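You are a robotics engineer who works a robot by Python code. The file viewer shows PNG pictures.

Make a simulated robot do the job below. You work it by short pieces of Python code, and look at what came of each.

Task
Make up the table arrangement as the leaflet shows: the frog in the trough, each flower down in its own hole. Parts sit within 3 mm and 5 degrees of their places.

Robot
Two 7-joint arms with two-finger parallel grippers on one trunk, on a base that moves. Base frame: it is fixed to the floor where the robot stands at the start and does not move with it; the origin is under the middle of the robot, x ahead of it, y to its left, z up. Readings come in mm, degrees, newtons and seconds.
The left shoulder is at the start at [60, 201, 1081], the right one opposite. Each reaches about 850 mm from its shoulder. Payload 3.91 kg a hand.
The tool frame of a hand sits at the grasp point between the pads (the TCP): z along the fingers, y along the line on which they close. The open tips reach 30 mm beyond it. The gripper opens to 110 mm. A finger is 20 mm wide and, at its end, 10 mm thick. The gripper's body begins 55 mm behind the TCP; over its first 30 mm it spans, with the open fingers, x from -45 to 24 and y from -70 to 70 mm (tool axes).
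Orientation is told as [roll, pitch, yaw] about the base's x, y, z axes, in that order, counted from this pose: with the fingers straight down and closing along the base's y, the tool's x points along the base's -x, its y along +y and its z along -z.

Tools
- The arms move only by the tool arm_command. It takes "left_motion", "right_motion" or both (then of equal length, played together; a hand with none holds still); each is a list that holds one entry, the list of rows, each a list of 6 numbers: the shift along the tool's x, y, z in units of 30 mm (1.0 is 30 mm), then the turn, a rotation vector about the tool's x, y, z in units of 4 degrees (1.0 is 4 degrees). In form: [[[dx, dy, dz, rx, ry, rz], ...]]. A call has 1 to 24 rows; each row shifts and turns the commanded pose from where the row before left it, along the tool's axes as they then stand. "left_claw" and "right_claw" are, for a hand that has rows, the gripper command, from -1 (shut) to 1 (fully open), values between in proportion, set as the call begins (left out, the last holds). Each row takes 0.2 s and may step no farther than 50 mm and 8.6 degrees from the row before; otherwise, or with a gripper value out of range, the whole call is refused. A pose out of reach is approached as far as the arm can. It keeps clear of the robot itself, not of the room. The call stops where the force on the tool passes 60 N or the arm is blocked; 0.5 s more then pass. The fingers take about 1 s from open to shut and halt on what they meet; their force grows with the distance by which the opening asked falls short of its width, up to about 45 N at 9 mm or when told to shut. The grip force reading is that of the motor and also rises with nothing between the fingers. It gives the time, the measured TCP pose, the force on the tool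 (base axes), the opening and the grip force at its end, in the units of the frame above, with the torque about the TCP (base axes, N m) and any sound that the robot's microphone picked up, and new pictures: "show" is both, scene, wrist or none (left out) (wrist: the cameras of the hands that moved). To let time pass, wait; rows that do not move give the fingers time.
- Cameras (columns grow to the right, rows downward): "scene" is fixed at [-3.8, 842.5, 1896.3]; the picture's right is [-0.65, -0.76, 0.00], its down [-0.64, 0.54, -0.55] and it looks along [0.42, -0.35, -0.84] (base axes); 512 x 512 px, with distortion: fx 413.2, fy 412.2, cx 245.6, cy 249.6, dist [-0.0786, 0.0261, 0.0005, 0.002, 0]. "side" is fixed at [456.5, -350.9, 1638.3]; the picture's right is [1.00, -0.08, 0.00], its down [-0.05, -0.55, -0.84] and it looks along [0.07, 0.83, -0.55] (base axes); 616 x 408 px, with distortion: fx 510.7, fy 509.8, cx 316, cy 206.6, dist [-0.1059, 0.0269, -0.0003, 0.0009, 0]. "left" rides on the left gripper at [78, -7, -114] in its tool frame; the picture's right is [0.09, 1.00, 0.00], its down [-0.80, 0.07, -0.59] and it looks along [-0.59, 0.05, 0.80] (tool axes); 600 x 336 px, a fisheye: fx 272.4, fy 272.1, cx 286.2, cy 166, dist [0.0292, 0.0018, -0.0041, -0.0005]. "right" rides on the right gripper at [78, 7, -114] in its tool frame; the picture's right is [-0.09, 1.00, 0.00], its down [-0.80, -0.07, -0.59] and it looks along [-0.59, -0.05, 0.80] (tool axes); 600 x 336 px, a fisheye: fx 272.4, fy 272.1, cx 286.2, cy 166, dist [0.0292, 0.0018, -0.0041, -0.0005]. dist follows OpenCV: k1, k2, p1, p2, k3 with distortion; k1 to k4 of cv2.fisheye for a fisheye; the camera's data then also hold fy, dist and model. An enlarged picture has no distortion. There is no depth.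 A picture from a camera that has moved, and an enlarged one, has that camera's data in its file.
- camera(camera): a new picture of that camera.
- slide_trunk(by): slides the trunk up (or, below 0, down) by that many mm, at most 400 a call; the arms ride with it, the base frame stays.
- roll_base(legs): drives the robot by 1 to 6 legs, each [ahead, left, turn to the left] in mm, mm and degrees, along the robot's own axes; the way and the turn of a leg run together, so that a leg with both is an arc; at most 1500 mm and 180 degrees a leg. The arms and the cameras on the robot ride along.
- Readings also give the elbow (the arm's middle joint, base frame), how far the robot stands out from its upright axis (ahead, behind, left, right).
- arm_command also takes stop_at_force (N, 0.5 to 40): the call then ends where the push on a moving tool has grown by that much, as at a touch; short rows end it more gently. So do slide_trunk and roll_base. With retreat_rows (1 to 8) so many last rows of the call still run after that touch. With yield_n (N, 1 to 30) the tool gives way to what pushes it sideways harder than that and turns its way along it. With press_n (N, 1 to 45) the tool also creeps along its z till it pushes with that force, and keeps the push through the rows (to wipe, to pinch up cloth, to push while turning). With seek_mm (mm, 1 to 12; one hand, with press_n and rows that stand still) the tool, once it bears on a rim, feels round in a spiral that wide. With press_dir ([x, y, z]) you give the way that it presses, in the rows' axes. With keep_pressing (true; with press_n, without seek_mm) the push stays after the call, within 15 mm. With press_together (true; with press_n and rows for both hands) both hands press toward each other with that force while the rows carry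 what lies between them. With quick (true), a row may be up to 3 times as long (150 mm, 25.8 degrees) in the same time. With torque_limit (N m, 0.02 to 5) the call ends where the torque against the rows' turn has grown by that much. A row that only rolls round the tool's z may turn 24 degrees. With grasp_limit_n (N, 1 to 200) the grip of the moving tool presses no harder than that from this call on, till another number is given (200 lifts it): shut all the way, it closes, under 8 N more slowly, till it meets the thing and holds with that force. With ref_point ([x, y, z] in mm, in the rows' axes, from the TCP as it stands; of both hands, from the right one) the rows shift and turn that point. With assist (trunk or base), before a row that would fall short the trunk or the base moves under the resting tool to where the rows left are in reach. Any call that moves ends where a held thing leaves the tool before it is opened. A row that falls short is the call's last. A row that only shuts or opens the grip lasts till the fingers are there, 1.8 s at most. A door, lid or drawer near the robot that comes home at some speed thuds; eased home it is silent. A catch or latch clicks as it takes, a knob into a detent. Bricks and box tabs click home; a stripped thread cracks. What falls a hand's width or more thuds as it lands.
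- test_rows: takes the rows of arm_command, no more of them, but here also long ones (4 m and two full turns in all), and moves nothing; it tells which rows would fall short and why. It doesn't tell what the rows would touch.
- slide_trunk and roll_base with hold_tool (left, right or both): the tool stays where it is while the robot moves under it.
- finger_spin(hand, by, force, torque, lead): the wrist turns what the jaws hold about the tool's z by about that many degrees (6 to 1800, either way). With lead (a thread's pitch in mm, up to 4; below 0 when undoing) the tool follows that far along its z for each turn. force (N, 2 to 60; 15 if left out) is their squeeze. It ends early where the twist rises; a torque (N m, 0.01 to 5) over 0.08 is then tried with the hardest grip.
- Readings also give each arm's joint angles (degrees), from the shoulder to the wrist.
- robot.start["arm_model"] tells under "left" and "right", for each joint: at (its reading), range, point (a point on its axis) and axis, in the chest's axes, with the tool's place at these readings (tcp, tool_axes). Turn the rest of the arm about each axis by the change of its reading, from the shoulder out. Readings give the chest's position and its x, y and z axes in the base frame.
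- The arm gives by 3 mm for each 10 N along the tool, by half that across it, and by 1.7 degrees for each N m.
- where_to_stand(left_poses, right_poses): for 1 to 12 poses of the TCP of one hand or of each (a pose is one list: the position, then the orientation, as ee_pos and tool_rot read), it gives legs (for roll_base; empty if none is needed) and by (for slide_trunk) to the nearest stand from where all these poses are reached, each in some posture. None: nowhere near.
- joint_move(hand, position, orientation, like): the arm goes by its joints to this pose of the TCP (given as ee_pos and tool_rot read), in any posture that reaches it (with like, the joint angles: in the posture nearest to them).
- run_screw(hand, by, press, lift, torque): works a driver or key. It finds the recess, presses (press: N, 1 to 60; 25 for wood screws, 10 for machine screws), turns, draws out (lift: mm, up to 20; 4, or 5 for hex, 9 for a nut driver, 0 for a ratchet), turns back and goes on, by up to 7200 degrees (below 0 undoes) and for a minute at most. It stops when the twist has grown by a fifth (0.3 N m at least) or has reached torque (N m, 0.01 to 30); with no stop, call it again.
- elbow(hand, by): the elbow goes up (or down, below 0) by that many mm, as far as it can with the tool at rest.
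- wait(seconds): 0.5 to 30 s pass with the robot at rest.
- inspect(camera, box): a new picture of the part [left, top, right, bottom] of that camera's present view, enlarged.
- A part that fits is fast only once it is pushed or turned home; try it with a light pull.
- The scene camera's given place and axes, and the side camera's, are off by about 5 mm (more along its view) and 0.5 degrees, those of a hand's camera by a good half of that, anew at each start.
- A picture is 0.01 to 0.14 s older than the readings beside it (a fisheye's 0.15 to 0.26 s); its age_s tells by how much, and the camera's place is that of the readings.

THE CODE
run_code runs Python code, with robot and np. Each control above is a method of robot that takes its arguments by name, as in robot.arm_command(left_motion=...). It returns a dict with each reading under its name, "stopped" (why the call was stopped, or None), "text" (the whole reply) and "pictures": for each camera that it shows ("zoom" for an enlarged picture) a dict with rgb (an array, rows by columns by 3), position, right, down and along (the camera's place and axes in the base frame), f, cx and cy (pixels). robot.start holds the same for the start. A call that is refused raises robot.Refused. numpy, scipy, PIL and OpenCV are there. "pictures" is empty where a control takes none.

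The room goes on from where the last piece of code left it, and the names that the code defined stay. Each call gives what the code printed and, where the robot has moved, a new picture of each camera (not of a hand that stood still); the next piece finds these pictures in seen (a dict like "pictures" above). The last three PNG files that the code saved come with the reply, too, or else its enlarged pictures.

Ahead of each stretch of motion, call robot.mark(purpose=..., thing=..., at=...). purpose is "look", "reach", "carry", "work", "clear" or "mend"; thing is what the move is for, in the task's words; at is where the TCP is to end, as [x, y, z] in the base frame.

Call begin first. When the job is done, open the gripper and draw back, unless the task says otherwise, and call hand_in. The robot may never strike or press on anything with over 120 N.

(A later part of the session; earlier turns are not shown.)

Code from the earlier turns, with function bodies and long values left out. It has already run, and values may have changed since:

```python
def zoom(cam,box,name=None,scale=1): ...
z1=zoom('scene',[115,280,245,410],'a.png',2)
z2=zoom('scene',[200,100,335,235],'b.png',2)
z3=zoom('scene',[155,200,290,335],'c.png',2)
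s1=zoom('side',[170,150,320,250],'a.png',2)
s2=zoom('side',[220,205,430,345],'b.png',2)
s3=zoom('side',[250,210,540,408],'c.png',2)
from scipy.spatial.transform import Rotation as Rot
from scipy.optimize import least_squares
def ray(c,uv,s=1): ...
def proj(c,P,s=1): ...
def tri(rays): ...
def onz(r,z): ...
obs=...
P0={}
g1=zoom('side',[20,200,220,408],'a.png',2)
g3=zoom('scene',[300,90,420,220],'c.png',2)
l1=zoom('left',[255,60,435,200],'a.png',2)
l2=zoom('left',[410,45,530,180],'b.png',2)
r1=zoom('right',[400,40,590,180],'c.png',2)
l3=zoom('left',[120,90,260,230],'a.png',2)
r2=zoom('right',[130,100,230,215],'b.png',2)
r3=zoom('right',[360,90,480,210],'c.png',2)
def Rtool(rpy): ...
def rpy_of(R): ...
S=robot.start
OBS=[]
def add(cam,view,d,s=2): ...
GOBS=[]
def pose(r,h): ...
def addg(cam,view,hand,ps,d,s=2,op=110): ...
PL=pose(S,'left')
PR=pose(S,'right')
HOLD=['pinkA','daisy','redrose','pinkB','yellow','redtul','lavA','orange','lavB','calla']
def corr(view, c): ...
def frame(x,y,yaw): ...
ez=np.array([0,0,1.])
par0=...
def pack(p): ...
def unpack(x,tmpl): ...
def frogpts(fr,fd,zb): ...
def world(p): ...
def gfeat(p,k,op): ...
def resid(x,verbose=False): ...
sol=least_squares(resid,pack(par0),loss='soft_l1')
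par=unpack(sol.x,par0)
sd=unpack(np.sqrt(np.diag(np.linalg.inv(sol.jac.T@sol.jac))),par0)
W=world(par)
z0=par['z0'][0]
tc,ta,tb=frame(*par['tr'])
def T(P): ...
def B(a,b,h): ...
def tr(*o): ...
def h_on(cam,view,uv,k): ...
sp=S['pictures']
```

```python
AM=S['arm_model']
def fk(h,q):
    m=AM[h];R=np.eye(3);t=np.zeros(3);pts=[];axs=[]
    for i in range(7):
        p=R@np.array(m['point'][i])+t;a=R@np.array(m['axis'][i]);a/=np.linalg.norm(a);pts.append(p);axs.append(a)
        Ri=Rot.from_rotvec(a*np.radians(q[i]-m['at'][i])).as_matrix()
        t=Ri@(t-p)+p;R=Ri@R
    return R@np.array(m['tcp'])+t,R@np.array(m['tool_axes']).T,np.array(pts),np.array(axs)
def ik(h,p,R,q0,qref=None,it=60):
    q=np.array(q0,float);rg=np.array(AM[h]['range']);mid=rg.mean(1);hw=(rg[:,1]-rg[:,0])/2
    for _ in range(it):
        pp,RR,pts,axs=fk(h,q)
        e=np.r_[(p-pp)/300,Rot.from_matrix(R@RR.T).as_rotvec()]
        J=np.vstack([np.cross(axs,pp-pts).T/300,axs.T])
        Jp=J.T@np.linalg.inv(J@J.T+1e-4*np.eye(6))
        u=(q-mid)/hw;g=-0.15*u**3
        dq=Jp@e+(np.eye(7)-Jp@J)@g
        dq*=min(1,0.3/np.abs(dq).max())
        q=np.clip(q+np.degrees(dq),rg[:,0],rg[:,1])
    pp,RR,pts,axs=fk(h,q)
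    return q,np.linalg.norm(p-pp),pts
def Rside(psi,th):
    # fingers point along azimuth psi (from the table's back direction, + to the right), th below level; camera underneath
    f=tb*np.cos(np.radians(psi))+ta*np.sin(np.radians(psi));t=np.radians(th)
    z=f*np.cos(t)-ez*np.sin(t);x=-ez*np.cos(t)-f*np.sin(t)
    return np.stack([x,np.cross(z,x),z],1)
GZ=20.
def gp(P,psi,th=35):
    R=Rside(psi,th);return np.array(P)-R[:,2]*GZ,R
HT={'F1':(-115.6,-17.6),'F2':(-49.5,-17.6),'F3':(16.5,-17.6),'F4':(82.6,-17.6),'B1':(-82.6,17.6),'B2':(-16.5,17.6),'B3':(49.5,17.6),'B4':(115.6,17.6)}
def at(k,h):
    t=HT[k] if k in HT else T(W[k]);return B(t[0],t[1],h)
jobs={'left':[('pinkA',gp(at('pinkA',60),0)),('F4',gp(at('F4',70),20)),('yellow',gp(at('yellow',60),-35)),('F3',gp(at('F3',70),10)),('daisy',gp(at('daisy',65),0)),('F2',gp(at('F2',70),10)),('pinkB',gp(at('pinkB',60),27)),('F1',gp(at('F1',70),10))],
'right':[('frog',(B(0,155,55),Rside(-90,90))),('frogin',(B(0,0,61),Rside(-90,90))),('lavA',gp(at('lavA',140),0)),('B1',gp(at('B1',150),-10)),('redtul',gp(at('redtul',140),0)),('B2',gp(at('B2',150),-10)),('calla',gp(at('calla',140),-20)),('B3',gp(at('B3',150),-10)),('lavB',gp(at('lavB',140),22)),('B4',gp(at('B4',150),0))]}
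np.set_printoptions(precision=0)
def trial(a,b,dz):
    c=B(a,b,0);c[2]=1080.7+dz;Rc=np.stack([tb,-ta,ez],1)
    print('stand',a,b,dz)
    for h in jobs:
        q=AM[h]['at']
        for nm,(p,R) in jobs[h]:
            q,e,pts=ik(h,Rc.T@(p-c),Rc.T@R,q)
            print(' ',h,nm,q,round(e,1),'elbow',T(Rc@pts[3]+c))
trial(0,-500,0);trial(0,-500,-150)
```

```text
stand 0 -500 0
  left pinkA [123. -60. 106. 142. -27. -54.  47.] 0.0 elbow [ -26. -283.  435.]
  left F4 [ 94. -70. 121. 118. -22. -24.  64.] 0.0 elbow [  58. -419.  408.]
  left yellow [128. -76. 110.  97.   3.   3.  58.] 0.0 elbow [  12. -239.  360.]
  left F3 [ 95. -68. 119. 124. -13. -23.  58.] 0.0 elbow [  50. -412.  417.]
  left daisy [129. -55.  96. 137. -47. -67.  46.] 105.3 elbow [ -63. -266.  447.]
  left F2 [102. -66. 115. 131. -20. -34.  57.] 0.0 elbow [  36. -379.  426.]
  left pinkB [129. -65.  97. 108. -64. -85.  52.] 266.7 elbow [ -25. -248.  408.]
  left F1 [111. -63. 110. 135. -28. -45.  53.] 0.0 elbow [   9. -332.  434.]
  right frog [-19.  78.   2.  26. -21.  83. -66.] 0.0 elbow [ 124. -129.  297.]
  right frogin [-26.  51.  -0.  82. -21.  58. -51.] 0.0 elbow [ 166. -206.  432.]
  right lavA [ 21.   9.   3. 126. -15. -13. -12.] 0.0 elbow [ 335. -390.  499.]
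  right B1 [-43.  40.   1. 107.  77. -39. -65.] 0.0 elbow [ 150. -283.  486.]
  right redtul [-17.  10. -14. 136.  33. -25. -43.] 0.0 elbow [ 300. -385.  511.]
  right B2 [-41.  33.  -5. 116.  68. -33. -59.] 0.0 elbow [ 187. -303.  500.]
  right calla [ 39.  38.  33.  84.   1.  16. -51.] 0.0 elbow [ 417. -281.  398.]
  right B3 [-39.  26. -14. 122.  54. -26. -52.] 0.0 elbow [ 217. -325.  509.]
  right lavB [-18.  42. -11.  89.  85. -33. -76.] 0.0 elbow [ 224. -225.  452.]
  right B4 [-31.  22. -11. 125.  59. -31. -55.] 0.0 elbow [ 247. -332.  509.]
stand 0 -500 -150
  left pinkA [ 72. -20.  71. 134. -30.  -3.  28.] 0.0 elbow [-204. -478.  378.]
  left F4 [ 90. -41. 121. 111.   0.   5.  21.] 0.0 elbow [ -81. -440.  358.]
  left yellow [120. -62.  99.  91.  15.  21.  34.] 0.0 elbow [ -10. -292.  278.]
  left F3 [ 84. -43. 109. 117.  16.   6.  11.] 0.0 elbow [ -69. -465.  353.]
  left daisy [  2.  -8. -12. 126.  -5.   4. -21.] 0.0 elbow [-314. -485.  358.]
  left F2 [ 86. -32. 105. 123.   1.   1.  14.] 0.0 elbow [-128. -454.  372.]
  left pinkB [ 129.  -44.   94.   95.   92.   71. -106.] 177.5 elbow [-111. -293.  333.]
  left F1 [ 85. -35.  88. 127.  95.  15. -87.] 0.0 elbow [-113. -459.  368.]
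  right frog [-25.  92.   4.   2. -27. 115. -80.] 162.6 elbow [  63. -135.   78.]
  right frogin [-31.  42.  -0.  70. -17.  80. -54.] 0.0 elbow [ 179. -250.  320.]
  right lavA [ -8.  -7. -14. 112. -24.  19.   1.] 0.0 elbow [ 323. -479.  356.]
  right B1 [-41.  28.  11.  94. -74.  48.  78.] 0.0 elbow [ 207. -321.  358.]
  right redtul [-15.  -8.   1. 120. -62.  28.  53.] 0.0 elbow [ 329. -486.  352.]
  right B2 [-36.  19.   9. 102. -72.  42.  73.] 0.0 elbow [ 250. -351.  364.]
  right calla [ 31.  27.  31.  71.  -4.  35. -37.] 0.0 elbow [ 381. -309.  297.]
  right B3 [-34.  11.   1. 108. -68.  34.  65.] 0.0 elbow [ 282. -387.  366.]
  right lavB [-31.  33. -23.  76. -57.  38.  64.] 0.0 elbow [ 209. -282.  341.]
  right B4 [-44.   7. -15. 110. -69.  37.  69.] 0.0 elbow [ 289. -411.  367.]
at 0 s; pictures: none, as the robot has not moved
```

```python
np.set_printoptions(precision=1)
b1=zoom('scene',[180,230,460,490],'a.png',2)
b2=zoom('side',[130,180,400,408],'b.png',2)
```

```text
at 0 s; pictures: a.png, b.png
```

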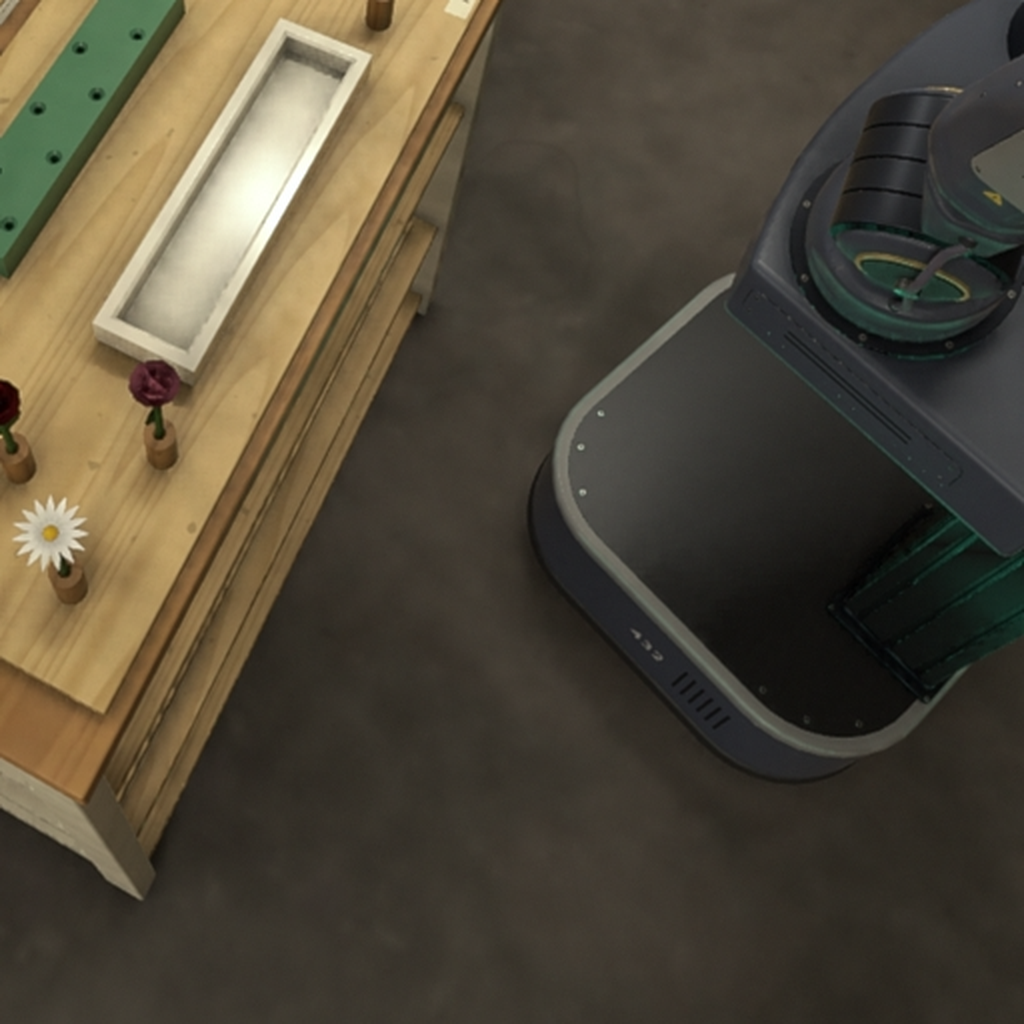

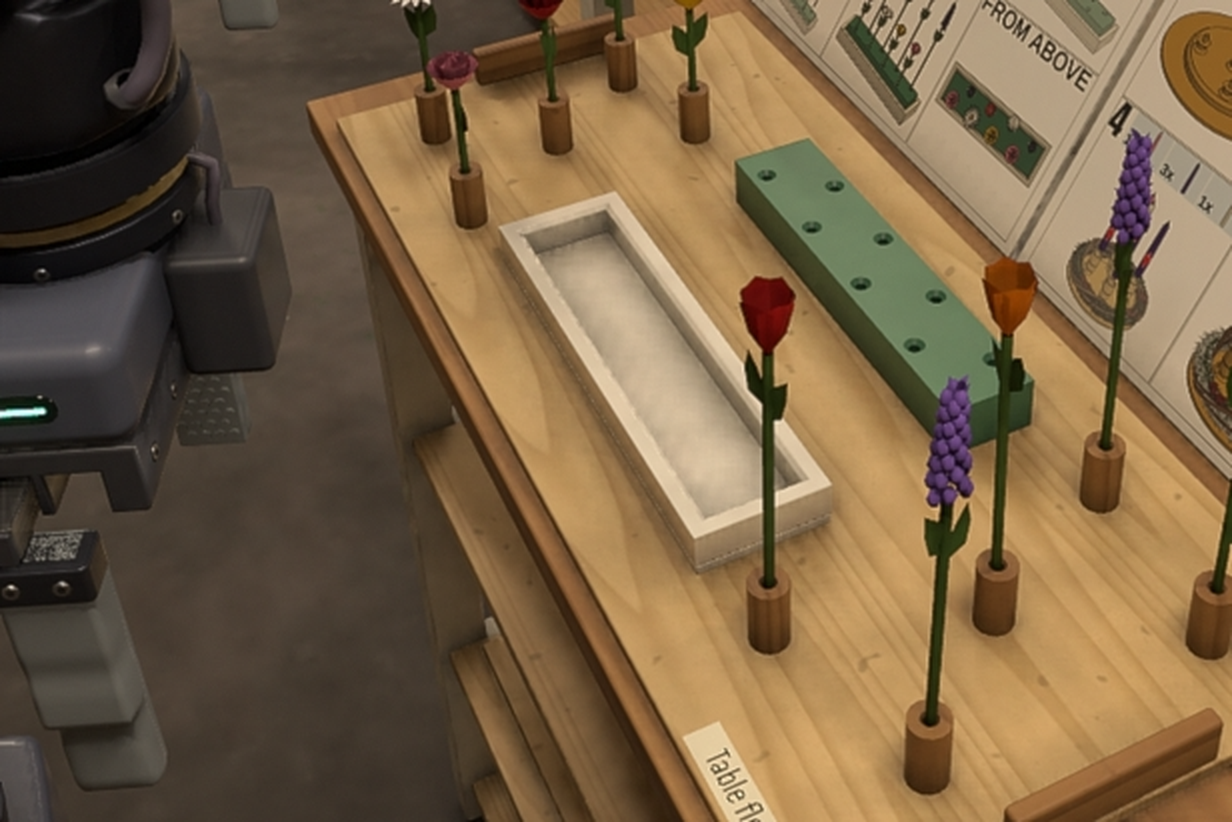

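```python
cb=corr(b1,par['scene'])
for uv in ((141,898),(155,872),(424,315)): print('leg foot',T(onz(ray(cb,uv,2),0)))
for zz in (150,200,250):
    print(zz,[onz(ray(cb,uv,2),zz)[:2].round().tolist() for uv in ((570,412),(640,350),(715,280),(590,545),(720,710),(910,735))])
print([onz(ray(cb,uv,2),30)[:2].round().tolist() for uv in ((528,515),(545,570),(720,755))])
print('chest front', [onz(ray(cb,uv,2),930)[:2].round().tolist() for uv in ((752,258),(800,170),(900,55))])
def interp(p0,R0,p1,R1,step=30,dang=6):
    rv=Rot.from_matrix(R0.T@R1).as_rotvec()
    n=max(1,int(np.ceil(max(np.linalg.norm(p1-p0)/step,np.degrees(np.linalg.norm(rv))/dang))))
    return [(p0+(p1-p0)*i/n,R0@Rot.from_rotvec(rv*i/n).as_matrix()) for i in range(1,n+1)]
jobs={'left':[('pinkA',gp(at('pinkA',59),0,45)),('F4',gp(at('F4',70),20,45)),('yellow',gp(at('yellow',59),-35,45)),('F3',gp(at('F3',70),10,45)),('daisy',gp(at('daisy',65),0,45)),('F2',gp(at('F2',70),10,45)),('pinkB',gp(at('pinkB',59),27,45)),('F1',gp(at('F1',70),10,45))],
'right':[('frog',(B(0,155,55),Rside(-90,90))),('frogin',(B(0,0,61),Rside(-90,90))),('lavA',gp(at('lavA',140),0)),('B1',gp(at('B1',150),-10)),('redtul',gp(at('redtul',140),0)),('B2',gp(at('B2',150),-10)),('calla',gp(at('calla',140),-15,30)),('B3',gp(at('B3',150),-10,30)),('lavB',gp(at('lavB',140),22)),('B4',gp(at('B4',150),0))]}
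def trial(a,b,dz):
    c=B(a,b,0);c[2]=1080.7+dz;Rc=np.stack([tb,-ta,ez],1)
    print('stand',a,b,dz)
    for h in jobs:
        q=np.array(AM[h]['at']);pp,RR,_,_=fk(h,q)
        for nm,(p,R) in jobs[h]:
            p,R=Rc.T@(p-c),Rc.T@R;m6=200
            for pi,Ri in interp(pp,RR,p,R):
                q,e,pts=ik(h,pi,Ri,q,it=6);m6=min(m6,q[5])
            pp,RR=p,R
            print(' ',h,nm,q.round(),round(e,1),'min j6',round(m6),'elbow',T(Rc@pts[3]+c).round())
trial(-40,-460,-170)
```

```text
leg foot [-424.9  -84.9 -888.7]
leg foot [-394.4  -86.4 -888.7]
leg foot [ 394.1  -85.5 -888.7]
150 [[249.0, 95.0], [248.0, -35.0], [251.0, -186.0], [120.0, 200.0], [-100.0, 226.0], [-253.0, 85.0]]
200 [[242.0, 117.0], [241.0, -10.0], [244.0, -157.0], [116.0, 218.0], [-98.0, 244.0], [-246.0, 107.0]]
250 [[235.0, 138.0], [234.0, 15.0], [236.0, -128.0], [112.0, 237.0], [-95.0, 261.0], [-239.0, 128.0]]
[[206.0, 188.0], [143.0, 223.0], [-139.0, 223.0]]
chest front [[130.0, 237.0], [155.0, 150.0], [170.0, 2.0]]
stand -40 -460 -170
  left pinkA [ 38. -16.  55. 129. -37.  25.  41.] 0.0 min j6 25 elbow [-296. -475.  347.]
  left F4 [ 83. -44. 117. 101.  14.  27.  14.] 0.0 min j6 24 elbow [-104. -431.  330.]
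  left yellow [113. -60.  94.  90.  21.  38.  28.] 0.0 min j6 27 elbow [ -44. -288.  273.]
  left F3 [ 76. -48. 103. 108.  22.  29.  11.] 0.0 min j6 29 elbow [ -91. -462.  319.]
  left daisy [ 42. -18.  32. 125.   3.  22. -18.] 0.0 min j6 21 elbow [-284. -479.  348.]
  left F2 [ 75. -34. 102. 116.   2.  23.  19.] 0.0 min j6 21 elbow [-166. -448.  349.]
  left pinkB [129. -37.  96.  94.  70.  60. -89.] 65.8 min j6 20 elbow [-186. -274.  331.]
  left F1 [ 73. -44.  80. 121.  48.  30. -32.] 0.0 min j6 29 elbow [-112. -469.  327.]
  right frog [-24.  60.  -3.  31. -16.  97. -69.] 0.0 min j6 92 elbow [ 111. -134.  224.]
  right frogin [-34.  31.  -5.  80. -15.  79. -56.] 0.0 min j6 79 elbow [ 169. -255.  327.]
  right lavA [-10. -15. -20. 111. -14.  25. -14.] 0.0 min j6 25 elbow [ 288. -485.  324.]
  right B1 [-22.  21.  36. 102. -77.  56.  78.] 0.0 min j6 24 elbow [ 229. -290.  334.]
  right redtul [ -6. -19.   5. 122. -42.  29.  29.] 0.0 min j6 29 elbow [ 282. -509.  319.]
  right B2 [-12.  10.  36. 109. -71.  47.  70.] 0.0 min j6 29 elbow [ 265. -342.  339.]
  right calla [ 39.  18.  30.  80.  12.  29. -48.] 0.0 min j6 19 elbow [ 335. -320.  301.]
  right B3 [  1.  -1.  35. 117. -72.  32.  67.] 0.0 min j6 15 elbow [ 278. -406.  340.]
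  right lavB [ -2.  23.  17.  84. -76.  49.  69.] 0.0 min j6 34 elbow [ 264. -269.  316.]
  right B4 [ -9.  -4.  19. 115. -62.  38.  59.] 0.0 min j6 38 elbow [ 281. -425.  337.]
at 0 s; pictures: none, as the robot has not moved
```

```python
def rows_of(p,R,poses):
    rows=[]
    for p1,R1 in poses:
        rows.append([float(v) for v in np.r_[R.T@(p1-p)/30,np.degrees(Rot.from_matrix(R.T@R1).as_rotvec())/4]]);p,R=p1,R1
    return rows
def vtest(a,b,dz,jobs):
    c=B(a,b,0);c[2]=1080.7+dz;Rc=np.stack([tb,-ta,ez],1)
    c0=np.array(S['chest position']);R0=np.array(S['chest axes']).T
    for h in jobs:
        ps=[(R0@Rc.T@(p-c)+c0,R0@Rc.T@R) for nm,(p,R) in jobs[h]]
        try:
            r=robot.test_rows(**{h+'_motion':[rows_of(*pose(S,h),ps)]})
            print(a,b,dz,h,r['text'])
        except robot.Refused as e: print(e)
vtest(-40,-460,-170,jobs)
vtest(-40,-470,-130,jobs)
```

```text
-40 -460 -170 left left hand would fall short: row 2, 3, 4, 5, 6, 7, 8 (row 2: the arm would meet the other arm; short by 220.0 mm and 15.0 degrees; the last pose is in reach with the trunk moved by -150.0 mm; with assist the robot looks for a place from which the rows are in reach)
-40 -460 -170 right every row is in reach
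-40 -470 -130 left left hand would fall short: row 2, 3, 4, 5, 6, 7, 8 (row 2: the arm would meet the other arm; short by 207.0 mm and 14.0 degrees; the last pose is in reach with the trunk moved by 50.0 mm; with assist the robot looks for a place from which the rows are in reach)
-40 -470 -130 right every row is in reach
at 0 s; pictures: scene, side
```

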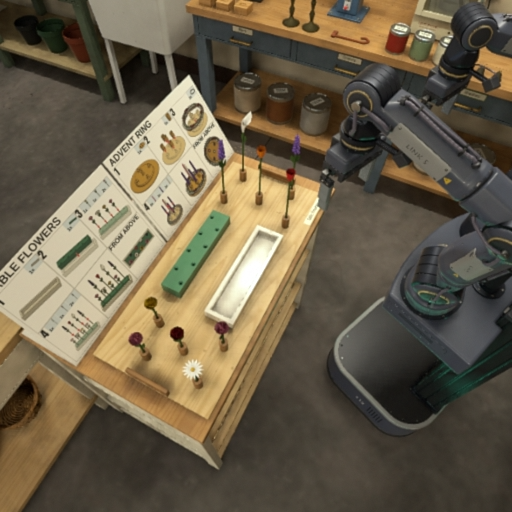

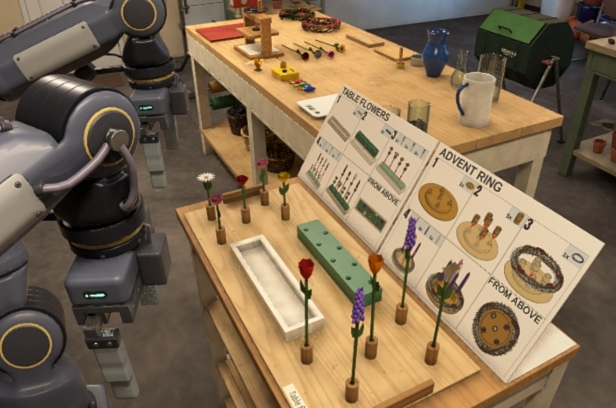

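```python
def vtest2(a,b,dz,L,Rr):
    c=B(a,b,0);c[2]=1080.7+dz;Rc=np.stack([tb,-ta,ez],1)
    c0=np.array(S['chest position']);R0=np.array(S['chest axes']).T
    kw={}
    for h,js in (('left',L),('right',Rr)):
        ps=[(R0@Rc.T@(p-c)+c0,R0@Rc.T@R) for (p,R) in js]
        kw[h+'_motion']=[rows_of(*pose(S,h),ps)]
    try: print(a,b,dz,robot.test_rows(**kw)['text'])
    except robot.Refused as e: print(e)
parkR=gp(B(320,-90,200),0,35)
L=[j for n,j in jobs['left']]
vtest2(-40,-460,-170,L,[parkR]*len(L))
vtest2(-40,-460,-200,L,[parkR]*len(L))
Rr=[j for n,j in jobs['right']]
vtest2(-40,-460,-200,[gp(B(-330,-150,220),0,45)]*len(Rr),Rr)
```

```text
-40 -460 -170 every row is in reach
-40 -460 -200 every row is in reach
-40 -460 -200 every row is in reach
at 0 s; pictures: scene, side
```

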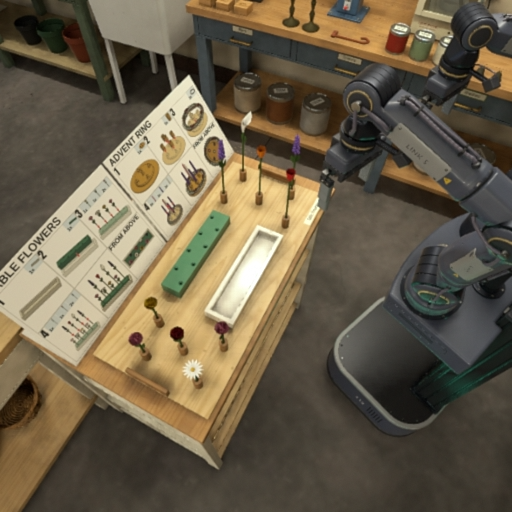

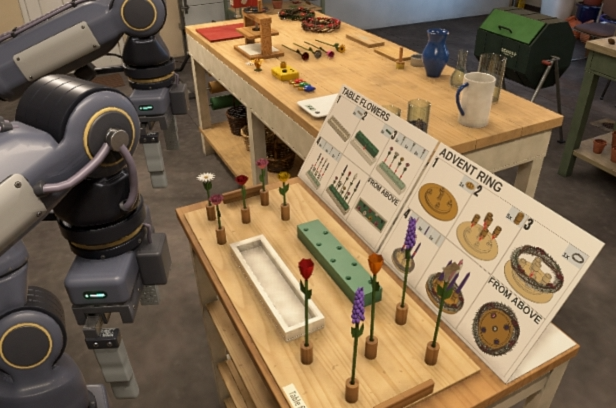

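```python
goal=B(-40,-460,0);x0,y0,h0=S['robot x, y, heading']
th=np.radians(par['tr'][2]-h0)
d=Rot.from_euler('z',-h0,degrees=True).apply([goal[0]-x0,goal[1]-y0,0])[:2]
V=np.array([[np.sin(th),-(1-np.cos(th))],[1-np.cos(th),np.sin(th)]])/th
leg=np.linalg.solve(V,d);print(goal,leg)
robot.mark(purpose='reach',thing='frog',at=[float(v) for v in B(0,155,55)])
r=robot.roll_base(legs=[[float(leg[0]),float(leg[1]),float(np.degrees(th))]])
print(r['text']);last=r
print(T([*r['robot x, y, heading'][:2],0]))
```

```text
[ -9.7 338.2 888.7] [ 56.1 336.1]
t: 2.6
left_ee_pos: [120.2, 763.9, 1300.0]
left_tool_rot: [-0.1, 0.0, 22.9]
left_force: [0.7, 1.3, 0.5]
left_moment: [-0.01, -0.03, 0.0]
left_opening: 110.1
left_grasp_force: 0.1
left_joint angles: [23.8, -12.0, 19.6, 79.2, -17.0, 109.7, -10.6]
left_elbow: [-124.6, 601.7, 1402.0]
right_ee_pos: [271.7, 461.0, 1283.8]
right_tool_rot: [-0.1, 0.1, 22.8]
right_force: [0.3, -0.3, 0.0]
right_moment: [-0.03, -0.04, -0.01]
right_opening: 109.9
right_grasp_force: 0.0
right_joint angles: [-51.7, 17.7, 2.2, 74.0, -12.7, 104.5, 52.5]
right_elbow: [196.3, 164.9, 1411.8]
trunk travel left (down, up): [-525.0, 65.0]
robot x, y, heading: [-12.5, 334.7, 22.9]
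stands out: [362.0, 287.0, 413.0, 312.0]
chest position: [-10.2, 338.0, 1081.5]
chest axes: [[0.9217, 0.388, -0.0009], [-0.388, 0.9217, -0.0009], [0.0004, 0.0012, 1.0]]
[ -37.8 -463.9 -888.7]
at 3 s; pictures: scene, right, left, side
```

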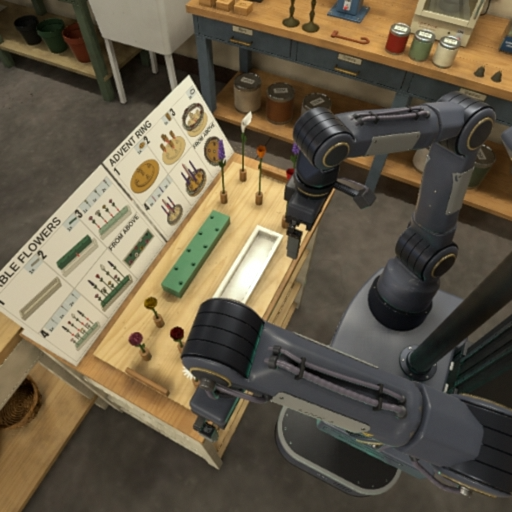

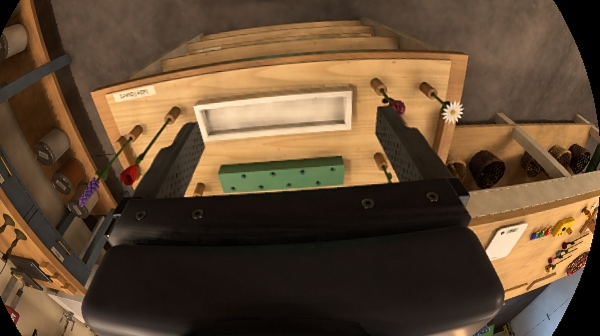

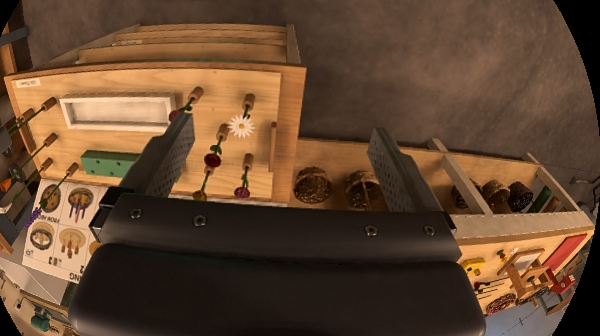

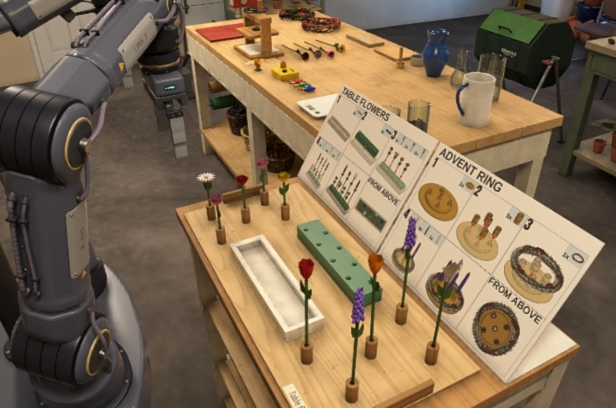

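```python
def mount(r,h,c):
    p,R=pose(r,h);return R.T@(c['position']-p),[np.round(R.T@c[k],4).tolist() for k in('right','down','along')]
r4=zoom('right',[185,75,360,200],'a.png',2)
l4=zoom('left',[50,80,270,200],'b.png',2)
g4=zoom('scene',[270,170,350,260],'c.png',2)
print(mount(last,'right',r4),mount(last,'left',l4))
PR2=pose(last,'right');PL2=pose(last,'left')
for nm,c,v in(('r4','right',r4),('l4','left',l4)):
    print(nm,{k:proj(corr(v,par[c]),W[k],2)[0].round().tolist() for k in ('tFL','tBL','tBR','tFR','fFL','fFR','fBR','fBL','hF1','hF4','hB4','hB1')})
```

```text
(array([  76.5,    6.7, -114.1]), [[-0.0883, 0.9961, 0.0008], [-0.8012, -0.0706, -0.5942], [-0.5918, -0.0531, 0.8044]]) (array([  78. ,   -8.2, -114.4]), [[0.0863, 0.9962, -0.0005], [-0.8017, 0.0691, -0.5937], [-0.5915, 0.0516, 0.8047]])
r4 {'tFL': [1140.0, 303.0], 'tBL': [1126.0, 562.0], 'tBR': [158.0, 641.0], 'tFR': [80.0, 399.0], 'fFL': [1079.0, 795.0], 'fFR': [257.0, 855.0], 'fBR': [295.0, 979.0], 'fBL': [1074.0, 925.0], 'hF1': [1000.0, 827.0], 'hF4': [431.0, 869.0], 'hB4': [359.0, 951.0], 'hB1': [906.0, 913.0]}
l4 {'tFL': [776.0, 456.0], 'tBL': [805.0, 606.0], 'tBR': [194.0, 558.0], 'tFR': [104.0, 399.0], 'fFL': [802.0, 738.0], 'fFR': [285.0, 701.0], 'fBR': [330.0, 782.0], 'fBL': [818.0, 814.0], 'hF1': [759.0, 750.0], 'hF4': [403.0, 725.0], 'hB4': [369.0, 770.0], 'hB1': [714.0, 793.0]}
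at 3 s; pictures: a.png, b.png, c.png
```

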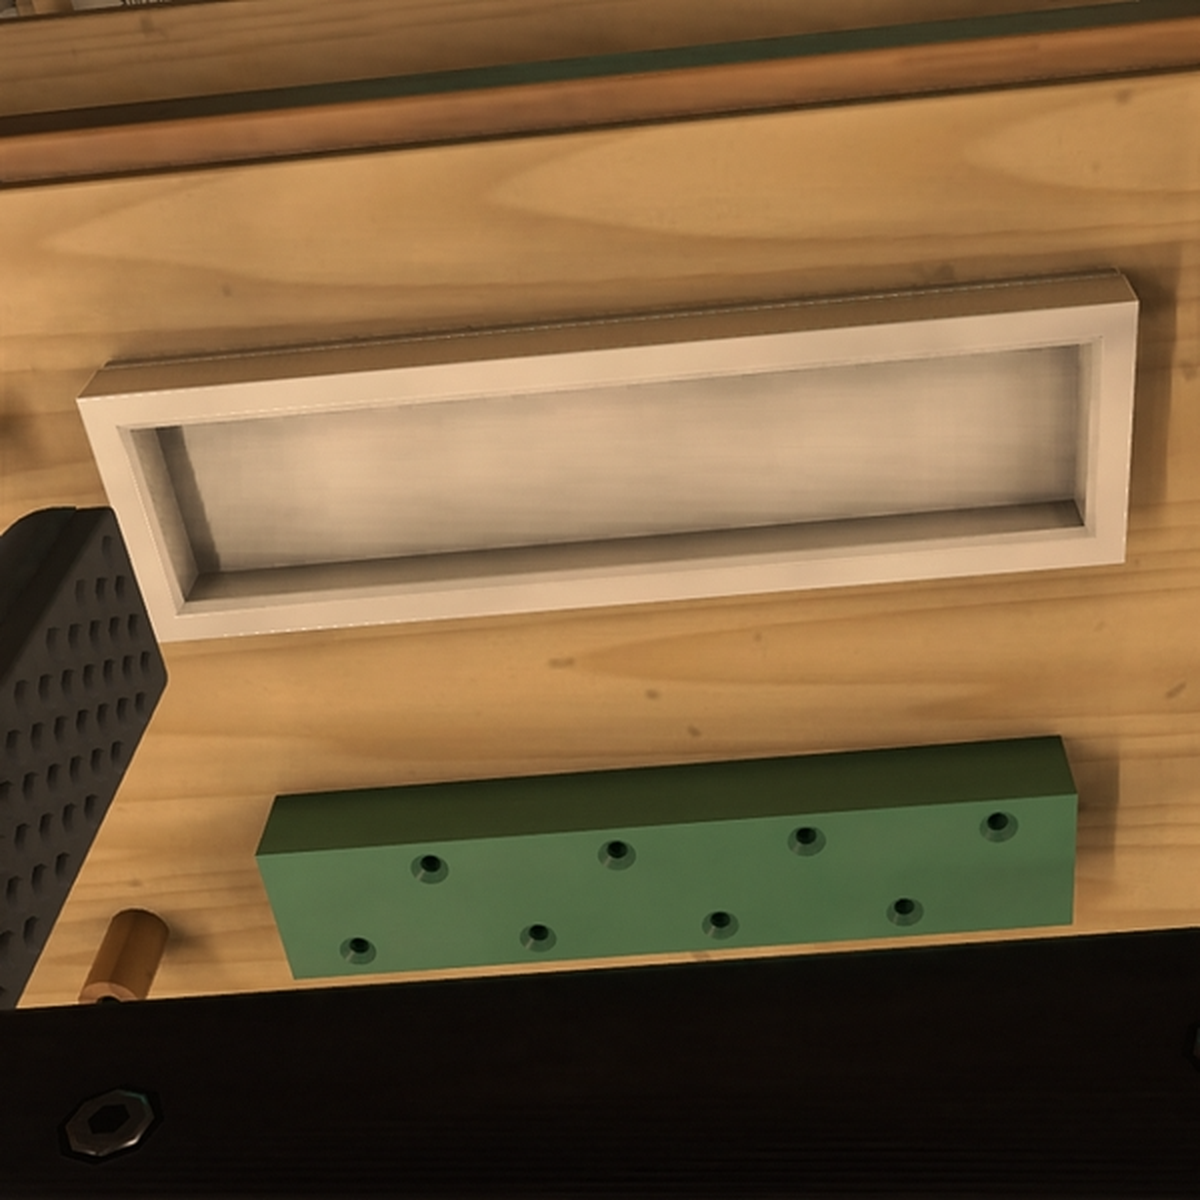

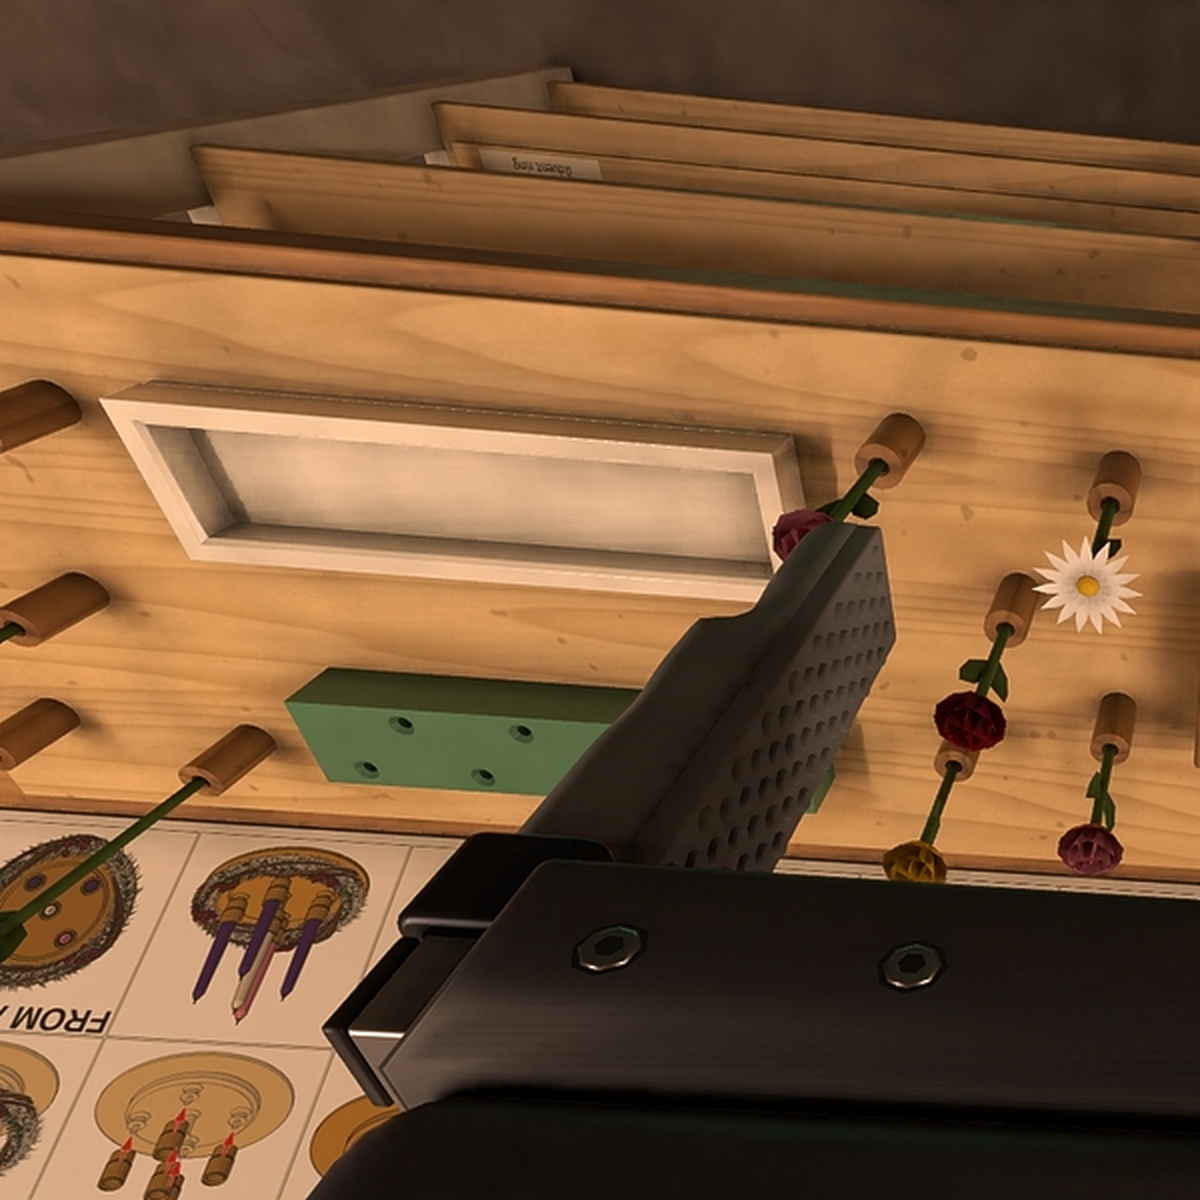

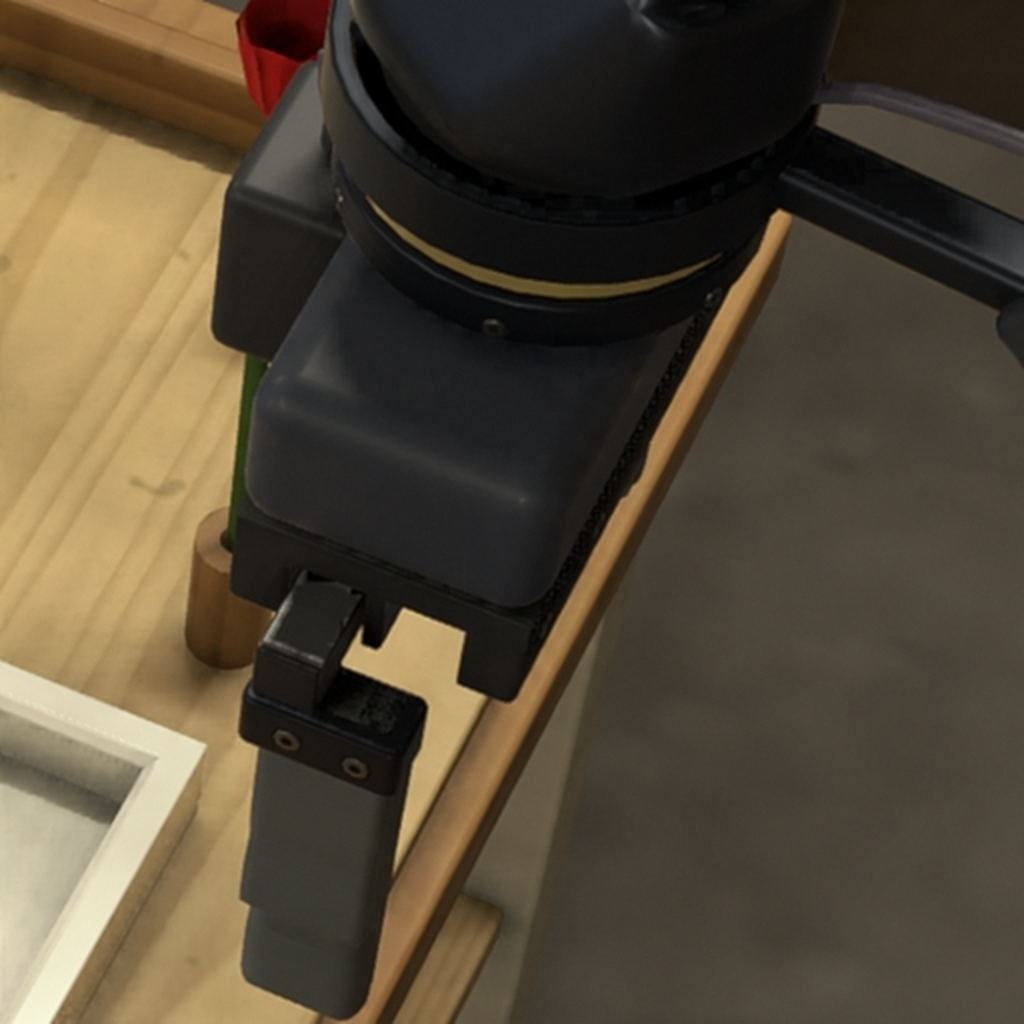

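```python
def mountM(h):
    s=1 if h=='left' else -1
    Rz=Rot.from_euler('z',-5*s,degrees=True).as_matrix();t=np.radians(36.42)
    M=Rz@np.array([[0,1,0],[-np.cos(t),0,-np.sin(t)],[-np.sin(t),0,np.cos(t)]]).T
    return np.array([78.,-6.8*s,-114]),M
def tcp_from(view,h):
    m,M=mountM(h);Bm=np.stack([view['right'],view['down'],view['along']],1).astype(float)
    u,_,vt=np.linalg.svd(Bm);R=u@vt@M.T
    return np.array(view['position'])-R@m,R
for h,v,r_ in(('left',l1,S),('right',r1,S),('left',l4,last),('right',r4,last)):
    p,R=tcp_from(v,h);print(h,p,np.round(rpy_of(R),2).tolist(),r_[h+'_ee_pos'],r_[h+'_tool_rot'])
PLc,PRc=tcp_from(l1,'left'),tcp_from(r1,'right')
GOBS=[(c,v,s,h,PLc if h=='left' else PRc,k,uv,op) for c,v,s,h,ps,k,uv,op in GOBS]
add('right',r4,{'tFL':(1139,301),'tBL':(1125,562),'tFR':(77,398),'fFL':(1077,794),'fFR':(256,855),'fBR':(294,979),'fBL':(1073,924),'fFLb':(1061,736),'fFRb':(276,796),
 'hF1':(998,825),'hF2':(806,840),'hF3':(617,854),'hF4':(430,868),'hB1':(905,912),'hB2':(720,925),'hB3':(538,937),'hB4':(358,950)})
add('left',l4,{'tFL':(774,455),'tBR':(192,559),'tFR':(101,399),'fFR':(284,701),'fBR':(328,781),'fFRb':(329,668),'hF4':(401,725),'hF3':(522,733),'hB4':(367,769),'hB3':(484,777),
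 'pinkA':(878,466),'daisy':(1110,505),'redrose':(1006,630),'pinkB':(1111,752),'yellow':(954,766),'daisyC':(1087,586),'lavB':(200,782)})
addg('left',l4,'left',tcp_from(l4,'left'),{'scr+o-':(609,948),'scr+i-':(912,965),'tip+-':(881,528),'tip--':(896,641)})
addg('right',r4,'right',tcp_from(r4,'right'),{'scr+i-':(110,1123),'tip--':(168,680)})
def resid(x,verbose=False):
    p=unpack(x,par0);P=world(p);r=[];cache={}
    def cv(cam,view):
        if id(view) not in cache: cache[id(view)]=corr(view,p[cam])
        return cache[id(view)]
    for cam,view,s,k,uv in OBS:
        e=(proj(cv(cam,view),P[k],s)[0]-uv);r+=list(e/1.5)
        if verbose and np.abs(e).max()>3: print(cam,k,e)
    for cam,view,s,hand,ps,k,uv,op in GOBS:
        X=ps[0]+ps[1]@(gfeat(p,k,op)+p['dL' if hand=='left' else 'dR'])
        e=(proj(cv(cam,view),X,s)[0]-uv);r+=list(e/2.5)
        if verbose and np.abs(e).max()>3: print(cam,k,e)
    for k in('scene','side'): r+=list(p[k]/np.array([4,4,7,.5,.5,.5]))
    for k in('left','right'): r+=list(p[k]/np.array([2.5,2.5,2.5,.3,.3,.3]))
    r+=list(p['dL']/.2)+list(p['dR']/.2)
    r+=[(p['g'][1]-29.7)/0.3,(p['g'][0]-9.5)/1]
    return np.array(r)
def refit(show=True):
    global par,W,z0,tc,ta,tb
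    sol=least_squares(resid,pack({k:par.get(k,par0[k]) for k in par0}),loss='soft_l1')
    par=unpack(sol.x,par0);resid(sol.x,True)
    sd=unpack(np.sqrt(np.diag(np.linalg.inv(sol.jac.T@sol.jac))),par0)
    W=world(par);z0=par['z0'][0];tc,ta,tb=frame(*par['tr'])
    if show:
        for k in par: print(k,par[k].round(2).tolist(),sd[k].round(2).tolist())
refit()
```

```text
left [ 286.7  344.  1300.4] [-0.0, 0.04, 0.01] [285.4, 342.4, 1301.6] [0.0, -0.1, -0.1]
right [ 309.8    5.1 1283.1] [-0.01, 0.01, -0.02] [308.2, 3.1, 1283.4] [0.0, 0.2, 0.0]
left [ 120.7  762.6 1300.4] [-0.07, 0.0, 22.85] [120.2, 763.9, 1300.0] [-0.1, 0.0, 22.9]
right [ 273.3  461.3 1283.9] [-0.15, 0.07, 22.73] [271.7, 461.0, 1283.8] [-0.1, 0.1, 22.8]
scene tFL [-3.3  2.3]
scene daisy [-0.5 -4.7]
scene tFLb [1.4 3.5]
left tFLb [-3.9 -1.6]
left tFRb [-5.   0.3]
right tip-+ [-1.6  3.8]
scene [3.21, 0.77, 0.13, -0.07, -0.44, -0.06] [1.68, 1.18, 0.92, 0.07, 0.1, 0.06]
side [0.42, 0.04, 0.87, 0.1, -0.17, 0.16] [0.98, 0.95, 1.29, 0.05, 0.06, 0.08]
left [1.52, -3.45, -1.03, -0.31, 0.07, -0.07] [0.24, 0.39, 0.4, 0.1, 0.04, 0.03]
right [0.23, 2.04, -2.01, 0.18, -0.38, 0.22] [0.23, 0.41, 0.37, 0.1, 0.04, 0.03]
z0 [888.68] [0.58]
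frog [573.47, 540.56, 22.89] [0.9, 0.45, 0.06]
fd [283.75, 57.74, 34.95, 66.0, 35.17] [0.35, 0.32, 0.31, 0.11, 0.26]
tr [430.89, 480.69, 22.85] [0.78, 0.41, 0.06]
td [309.91, 83.36, 28.24] [0.34, 0.31, 0.41]
hh [40.58] [0.36]
daisyC [274.13, 761.27, 1012.2] [0.63, 0.6, 0.66]
g [9.51, 29.72, 22.41, 45.77, 25.1, -62.31] [0.09, 0.3, 0.46, 0.34, 0.19, 0.52]
dL [-0.0, -0.0, -0.0] [0.19, 0.19, 0.19]
dR [-0.01, -0.02, 0.01] [0.19, 0.19, 0.19]
pinkA [307.29, 656.45] [0.7, 0.57]
daisy [273.73, 761.71] [0.76, 0.59]
redrose [364.48, 740.39] [0.77, 0.57]
pinkB [412.23, 820.41] [0.89, 0.69]
yellow [465.7, 744.63] [0.88, 0.64]
redtul [489.37, 277.21] [0.82, 0.41]
lavA [559.4, 187.67] [0.98, 0.53]
orange [607.78, 278.64] [1.04, 0.52]
lavB [682.34, 358.93] [1.18, 0.6]
calla [716.12, 253.5] [1.23, 0.77]
at 3 s; pictures: none, as the robot has not moved
```

```python
from scipy.spatial.transform import Slerp
from scipy.ndimage import gaussian_filter1d
CUR={'left':tcp_from(l4,'left'),'right':tcp_from(r4,'right')}
def path(start,wps,v=40,w=7.5,rnd=15,n=None,ramp=2.0):
    """flowing path through way points; v mm and w degrees a row at most, corners rounded by about rnd mm"""
    P=[start]+list(wps);ps=[start[0]];qs=[Rot.from_matrix(start[1])]
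    for (p0,R0),(p1,R1) in zip(P[:-1],P[1:]):
        for p,R in interp(p0,R0,p1,R1,step=1.0,dang=0.2): ps.append(p);qs.append(Rot.from_matrix(R))
    ps=np.array(ps);Q=np.array([q.as_quat() for q in qs])
    for i in range(1,len(Q)):
        if Q[i]@Q[i-1]<0: Q[i]*=-1
    X=np.c_[ps,Q]
    if len(wps)>1 and rnd>0 and len(X)>3:
        m=len(X)-1;Xp=np.vstack([2*X[0]-X[m:0:-1],X,2*X[-1]-X[-2::-1]])
        X=gaussian_filter1d(Xp,min(rnd,m/5),axis=0)[m:2*m+1]
    ps=X[:,:3];RR=Rot.from_quat(X[:,3:])
    ds=np.maximum(np.linalg.norm(np.diff(ps,axis=0),axis=1)/v,np.degrees((RR[:-1].inv()*RR[1:]).magnitude())/w)+1e-9
    s=np.r_[0,np.cumsum(ds)];N=n or max(1,int(np.ceil(s[-1]+(ramp-1 if s[-1]>1 else 0))))
    wt=np.minimum(1,np.minimum(np.arange(1,N+1),np.arange(N,0,-1))/ramp)
    u=np.cumsum(wt)/wt.sum()*s[-1];u[-1]=s[-1]
    sl=Slerp(s,RR)
    return [(np.array([np.interp(x,s,ps[:,j]) for j in range(3)]),sl(x).as_matrix()) for x in u]
def claw(mm): return float(np.clip(mm/55-1,-1,1))
def sync(h,r=None):
    v=(r['pictures'].get(h) if r else None) or robot.camera(camera=h)['pictures'][h]
    CUR[h]=tcp_from(v,h);return v
def brief(r,hs):
    for h in hs:
        p,R=CUR[h]
        print(h,'t',r['t'],'stop',r['stopped'],'T',T(p),'rpy',rpy_of(R).round(2).tolist(),'| read',T(r[h+'_ee_pos']),'F',r[h+'_force'],'M',r[h+'_moment'],'open',r[h+'_opening'],r[h+'_grasp_force'],'\n   q',r[h+'_joint angles'],'elbow',T(r[h+'_elbow']).round(),'trunk',r['trunk travel left (down, up)'])
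    ex=[l for l in r['text'].split('\n') if not l.startswith(('left_','right_','t:','trunk','robot x','stands','chest'))]
    if ex: print('   ',ex)
def go(h,poses,op=None,test=True,still=0,**kw):
    global last
    rows=rows_of(*CUR[h],poses)+[[0.]*6]*still
    if test:
        t=robot.test_rows(**{h+'_motion':[rows]})['text']
        if 'every row is in reach' not in t: raise RuntimeError(t)
    a={h+'_motion':[rows]}
    if op is not None: a[h+'_claw']=claw(op)
    r=robot.arm_command(**a,**kw);last=r;sync(h);brief(r,[h])
    if poses:
        e=CUR[h][0]-poses[-1][0];print('   off aim (a,b,h)',np.array([e@ta,e@tb,e[2]]).round(2).tolist(),'deg',np.degrees(Rot.from_matrix(CUR[h][1]@poses[-1][1].T).as_rotvec()).round(2).tolist())
    return r
def mark(purpose,thing,p): robot.mark(purpose=purpose,thing=thing,at=[float(x) for x in p])
fc,fa,fb=frame(*par['frog']);print(T(fc+ez*z0))
Rf=np.stack([fa,np.cross(-ez,fa),-ez],1)
pf=fc+ez*(z0+56)
mark('reach','frog',pf)
ps=path(CUR['right'],[(pf+ez*110-tb*25,Rf),(pf+ez*35,Rf)],v=42,w=8,rnd=25)
print(len(ps),[T(p).round().tolist() for p,R in ps])
r=go('right',ps,op=82)
```

```text
[  0.2 154.6   0. ]
14 [[-41.0, -140.0, 385.0], [-38.0, -115.0, 365.0], [-34.0, -91.0, 345.0], [-30.0, -66.0, 325.0], [-26.0, -41.0, 304.0], [-22.0, -16.0, 284.0], [-18.0, 9.0, 264.0], [-15.0, 34.0, 244.0], [-11.0, 59.0, 224.0], [-7.0, 84.0, 203.0], [-3.0, 109.0, 182.0], [-0.0, 133.0, 150.0], [0.0, 148.0, 111.0], [0.0, 155.0, 91.0]]
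right t 6.3 stop None T [ -3.6 154.4  91.2] rpy [-0.03, -0.35, 112.97] | read [ -1.8 155.3  89.1] F [-0.4, -0.1, -0.2] M [0.03, 0.0, -0.01] open 82.1 0.0 
   q [-15.0, 62.0, 9.3, 50.7, -27.7, 76.4, -61.7] elbow [ 144. -114.  366.] trunk [-525.0, 65.0]
    ["right joints allow a turn about the tool's z of: [260.0, -120.0]"]
   off aim (a,b,h) [-3.75, -0.23, 0.2] deg [0.33, 0.11, 0.08]
at 6 s; pictures: scene, right, side
```

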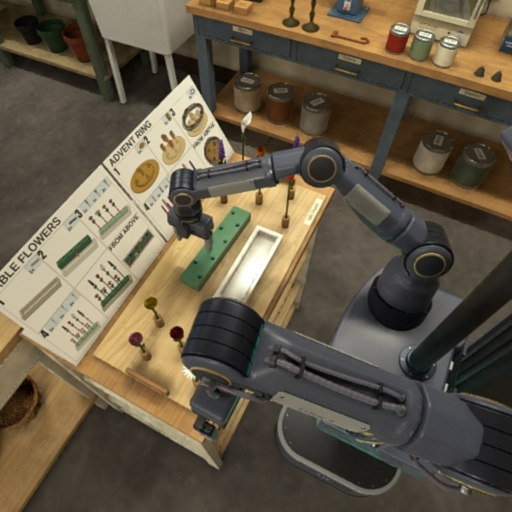

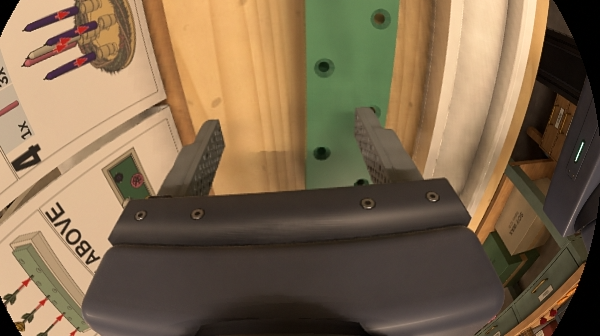

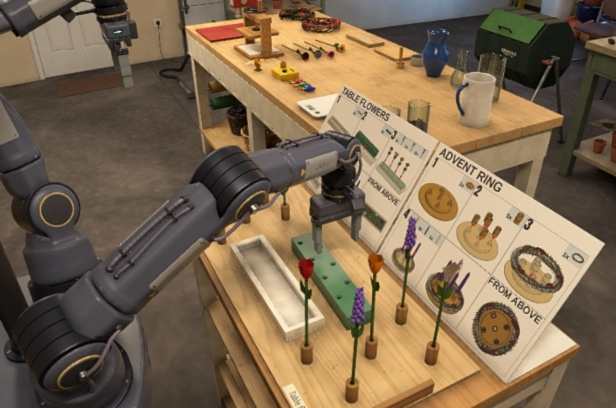

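```python
print(last['text'])
z5=zoom('scene',[165,190,300,325],'a.png',2)
s5=zoom('side',[220,205,430,345],'b.png',2)
r5=zoom('right',[270,0,470,200],'c.png',2)
```

```text
t: 6.3
left_ee_pos: [119.1, 764.1, 1300.2]
left_tool_rot: [-0.1, 0.0, 22.9]
left_force: [0.3, 0.7, 0.5]
left_moment: [-0.03, 0.01, 0.0]
left_opening: 110.1
left_grasp_force: 0.1
left_joint angles: [23.8, -12.2, 19.6, 79.3, -16.9, 109.8, -10.7]
left_elbow: [-127.9, 602.6, 1399.9]
right_ee_pos: [573.3, 542.6, 977.8]
right_tool_rot: [-0.2, -0.2, 113.0]
right_force: [-0.4, -0.1, -0.2]
right_moment: [0.03, 0.0, -0.01]
right_opening: 82.1
right_grasp_force: 0.0
right_joint angles: [-15.0, 62.0, 9.3, 50.7, -27.7, 76.4, -61.7]
right_elbow: [381.7, 303.3, 1254.3]
right joints allow a turn about the tool's z of: [260.0, -120.0]
trunk travel left (down, up): [-525.0, 65.0]
robot x, y, heading: [-12.4, 334.6, 22.9]
stands out: [673.0, 287.0, 413.0, 288.0]
chest position: [-8.6, 338.3, 1080.7]
chest axes: [[0.9217, 0.3878, -0.0017], [-0.3878, 0.9217, -0.0007], [0.0013, 0.0013, 1.0]]
at 6 s; pictures: a.png, b.png, c.png
```

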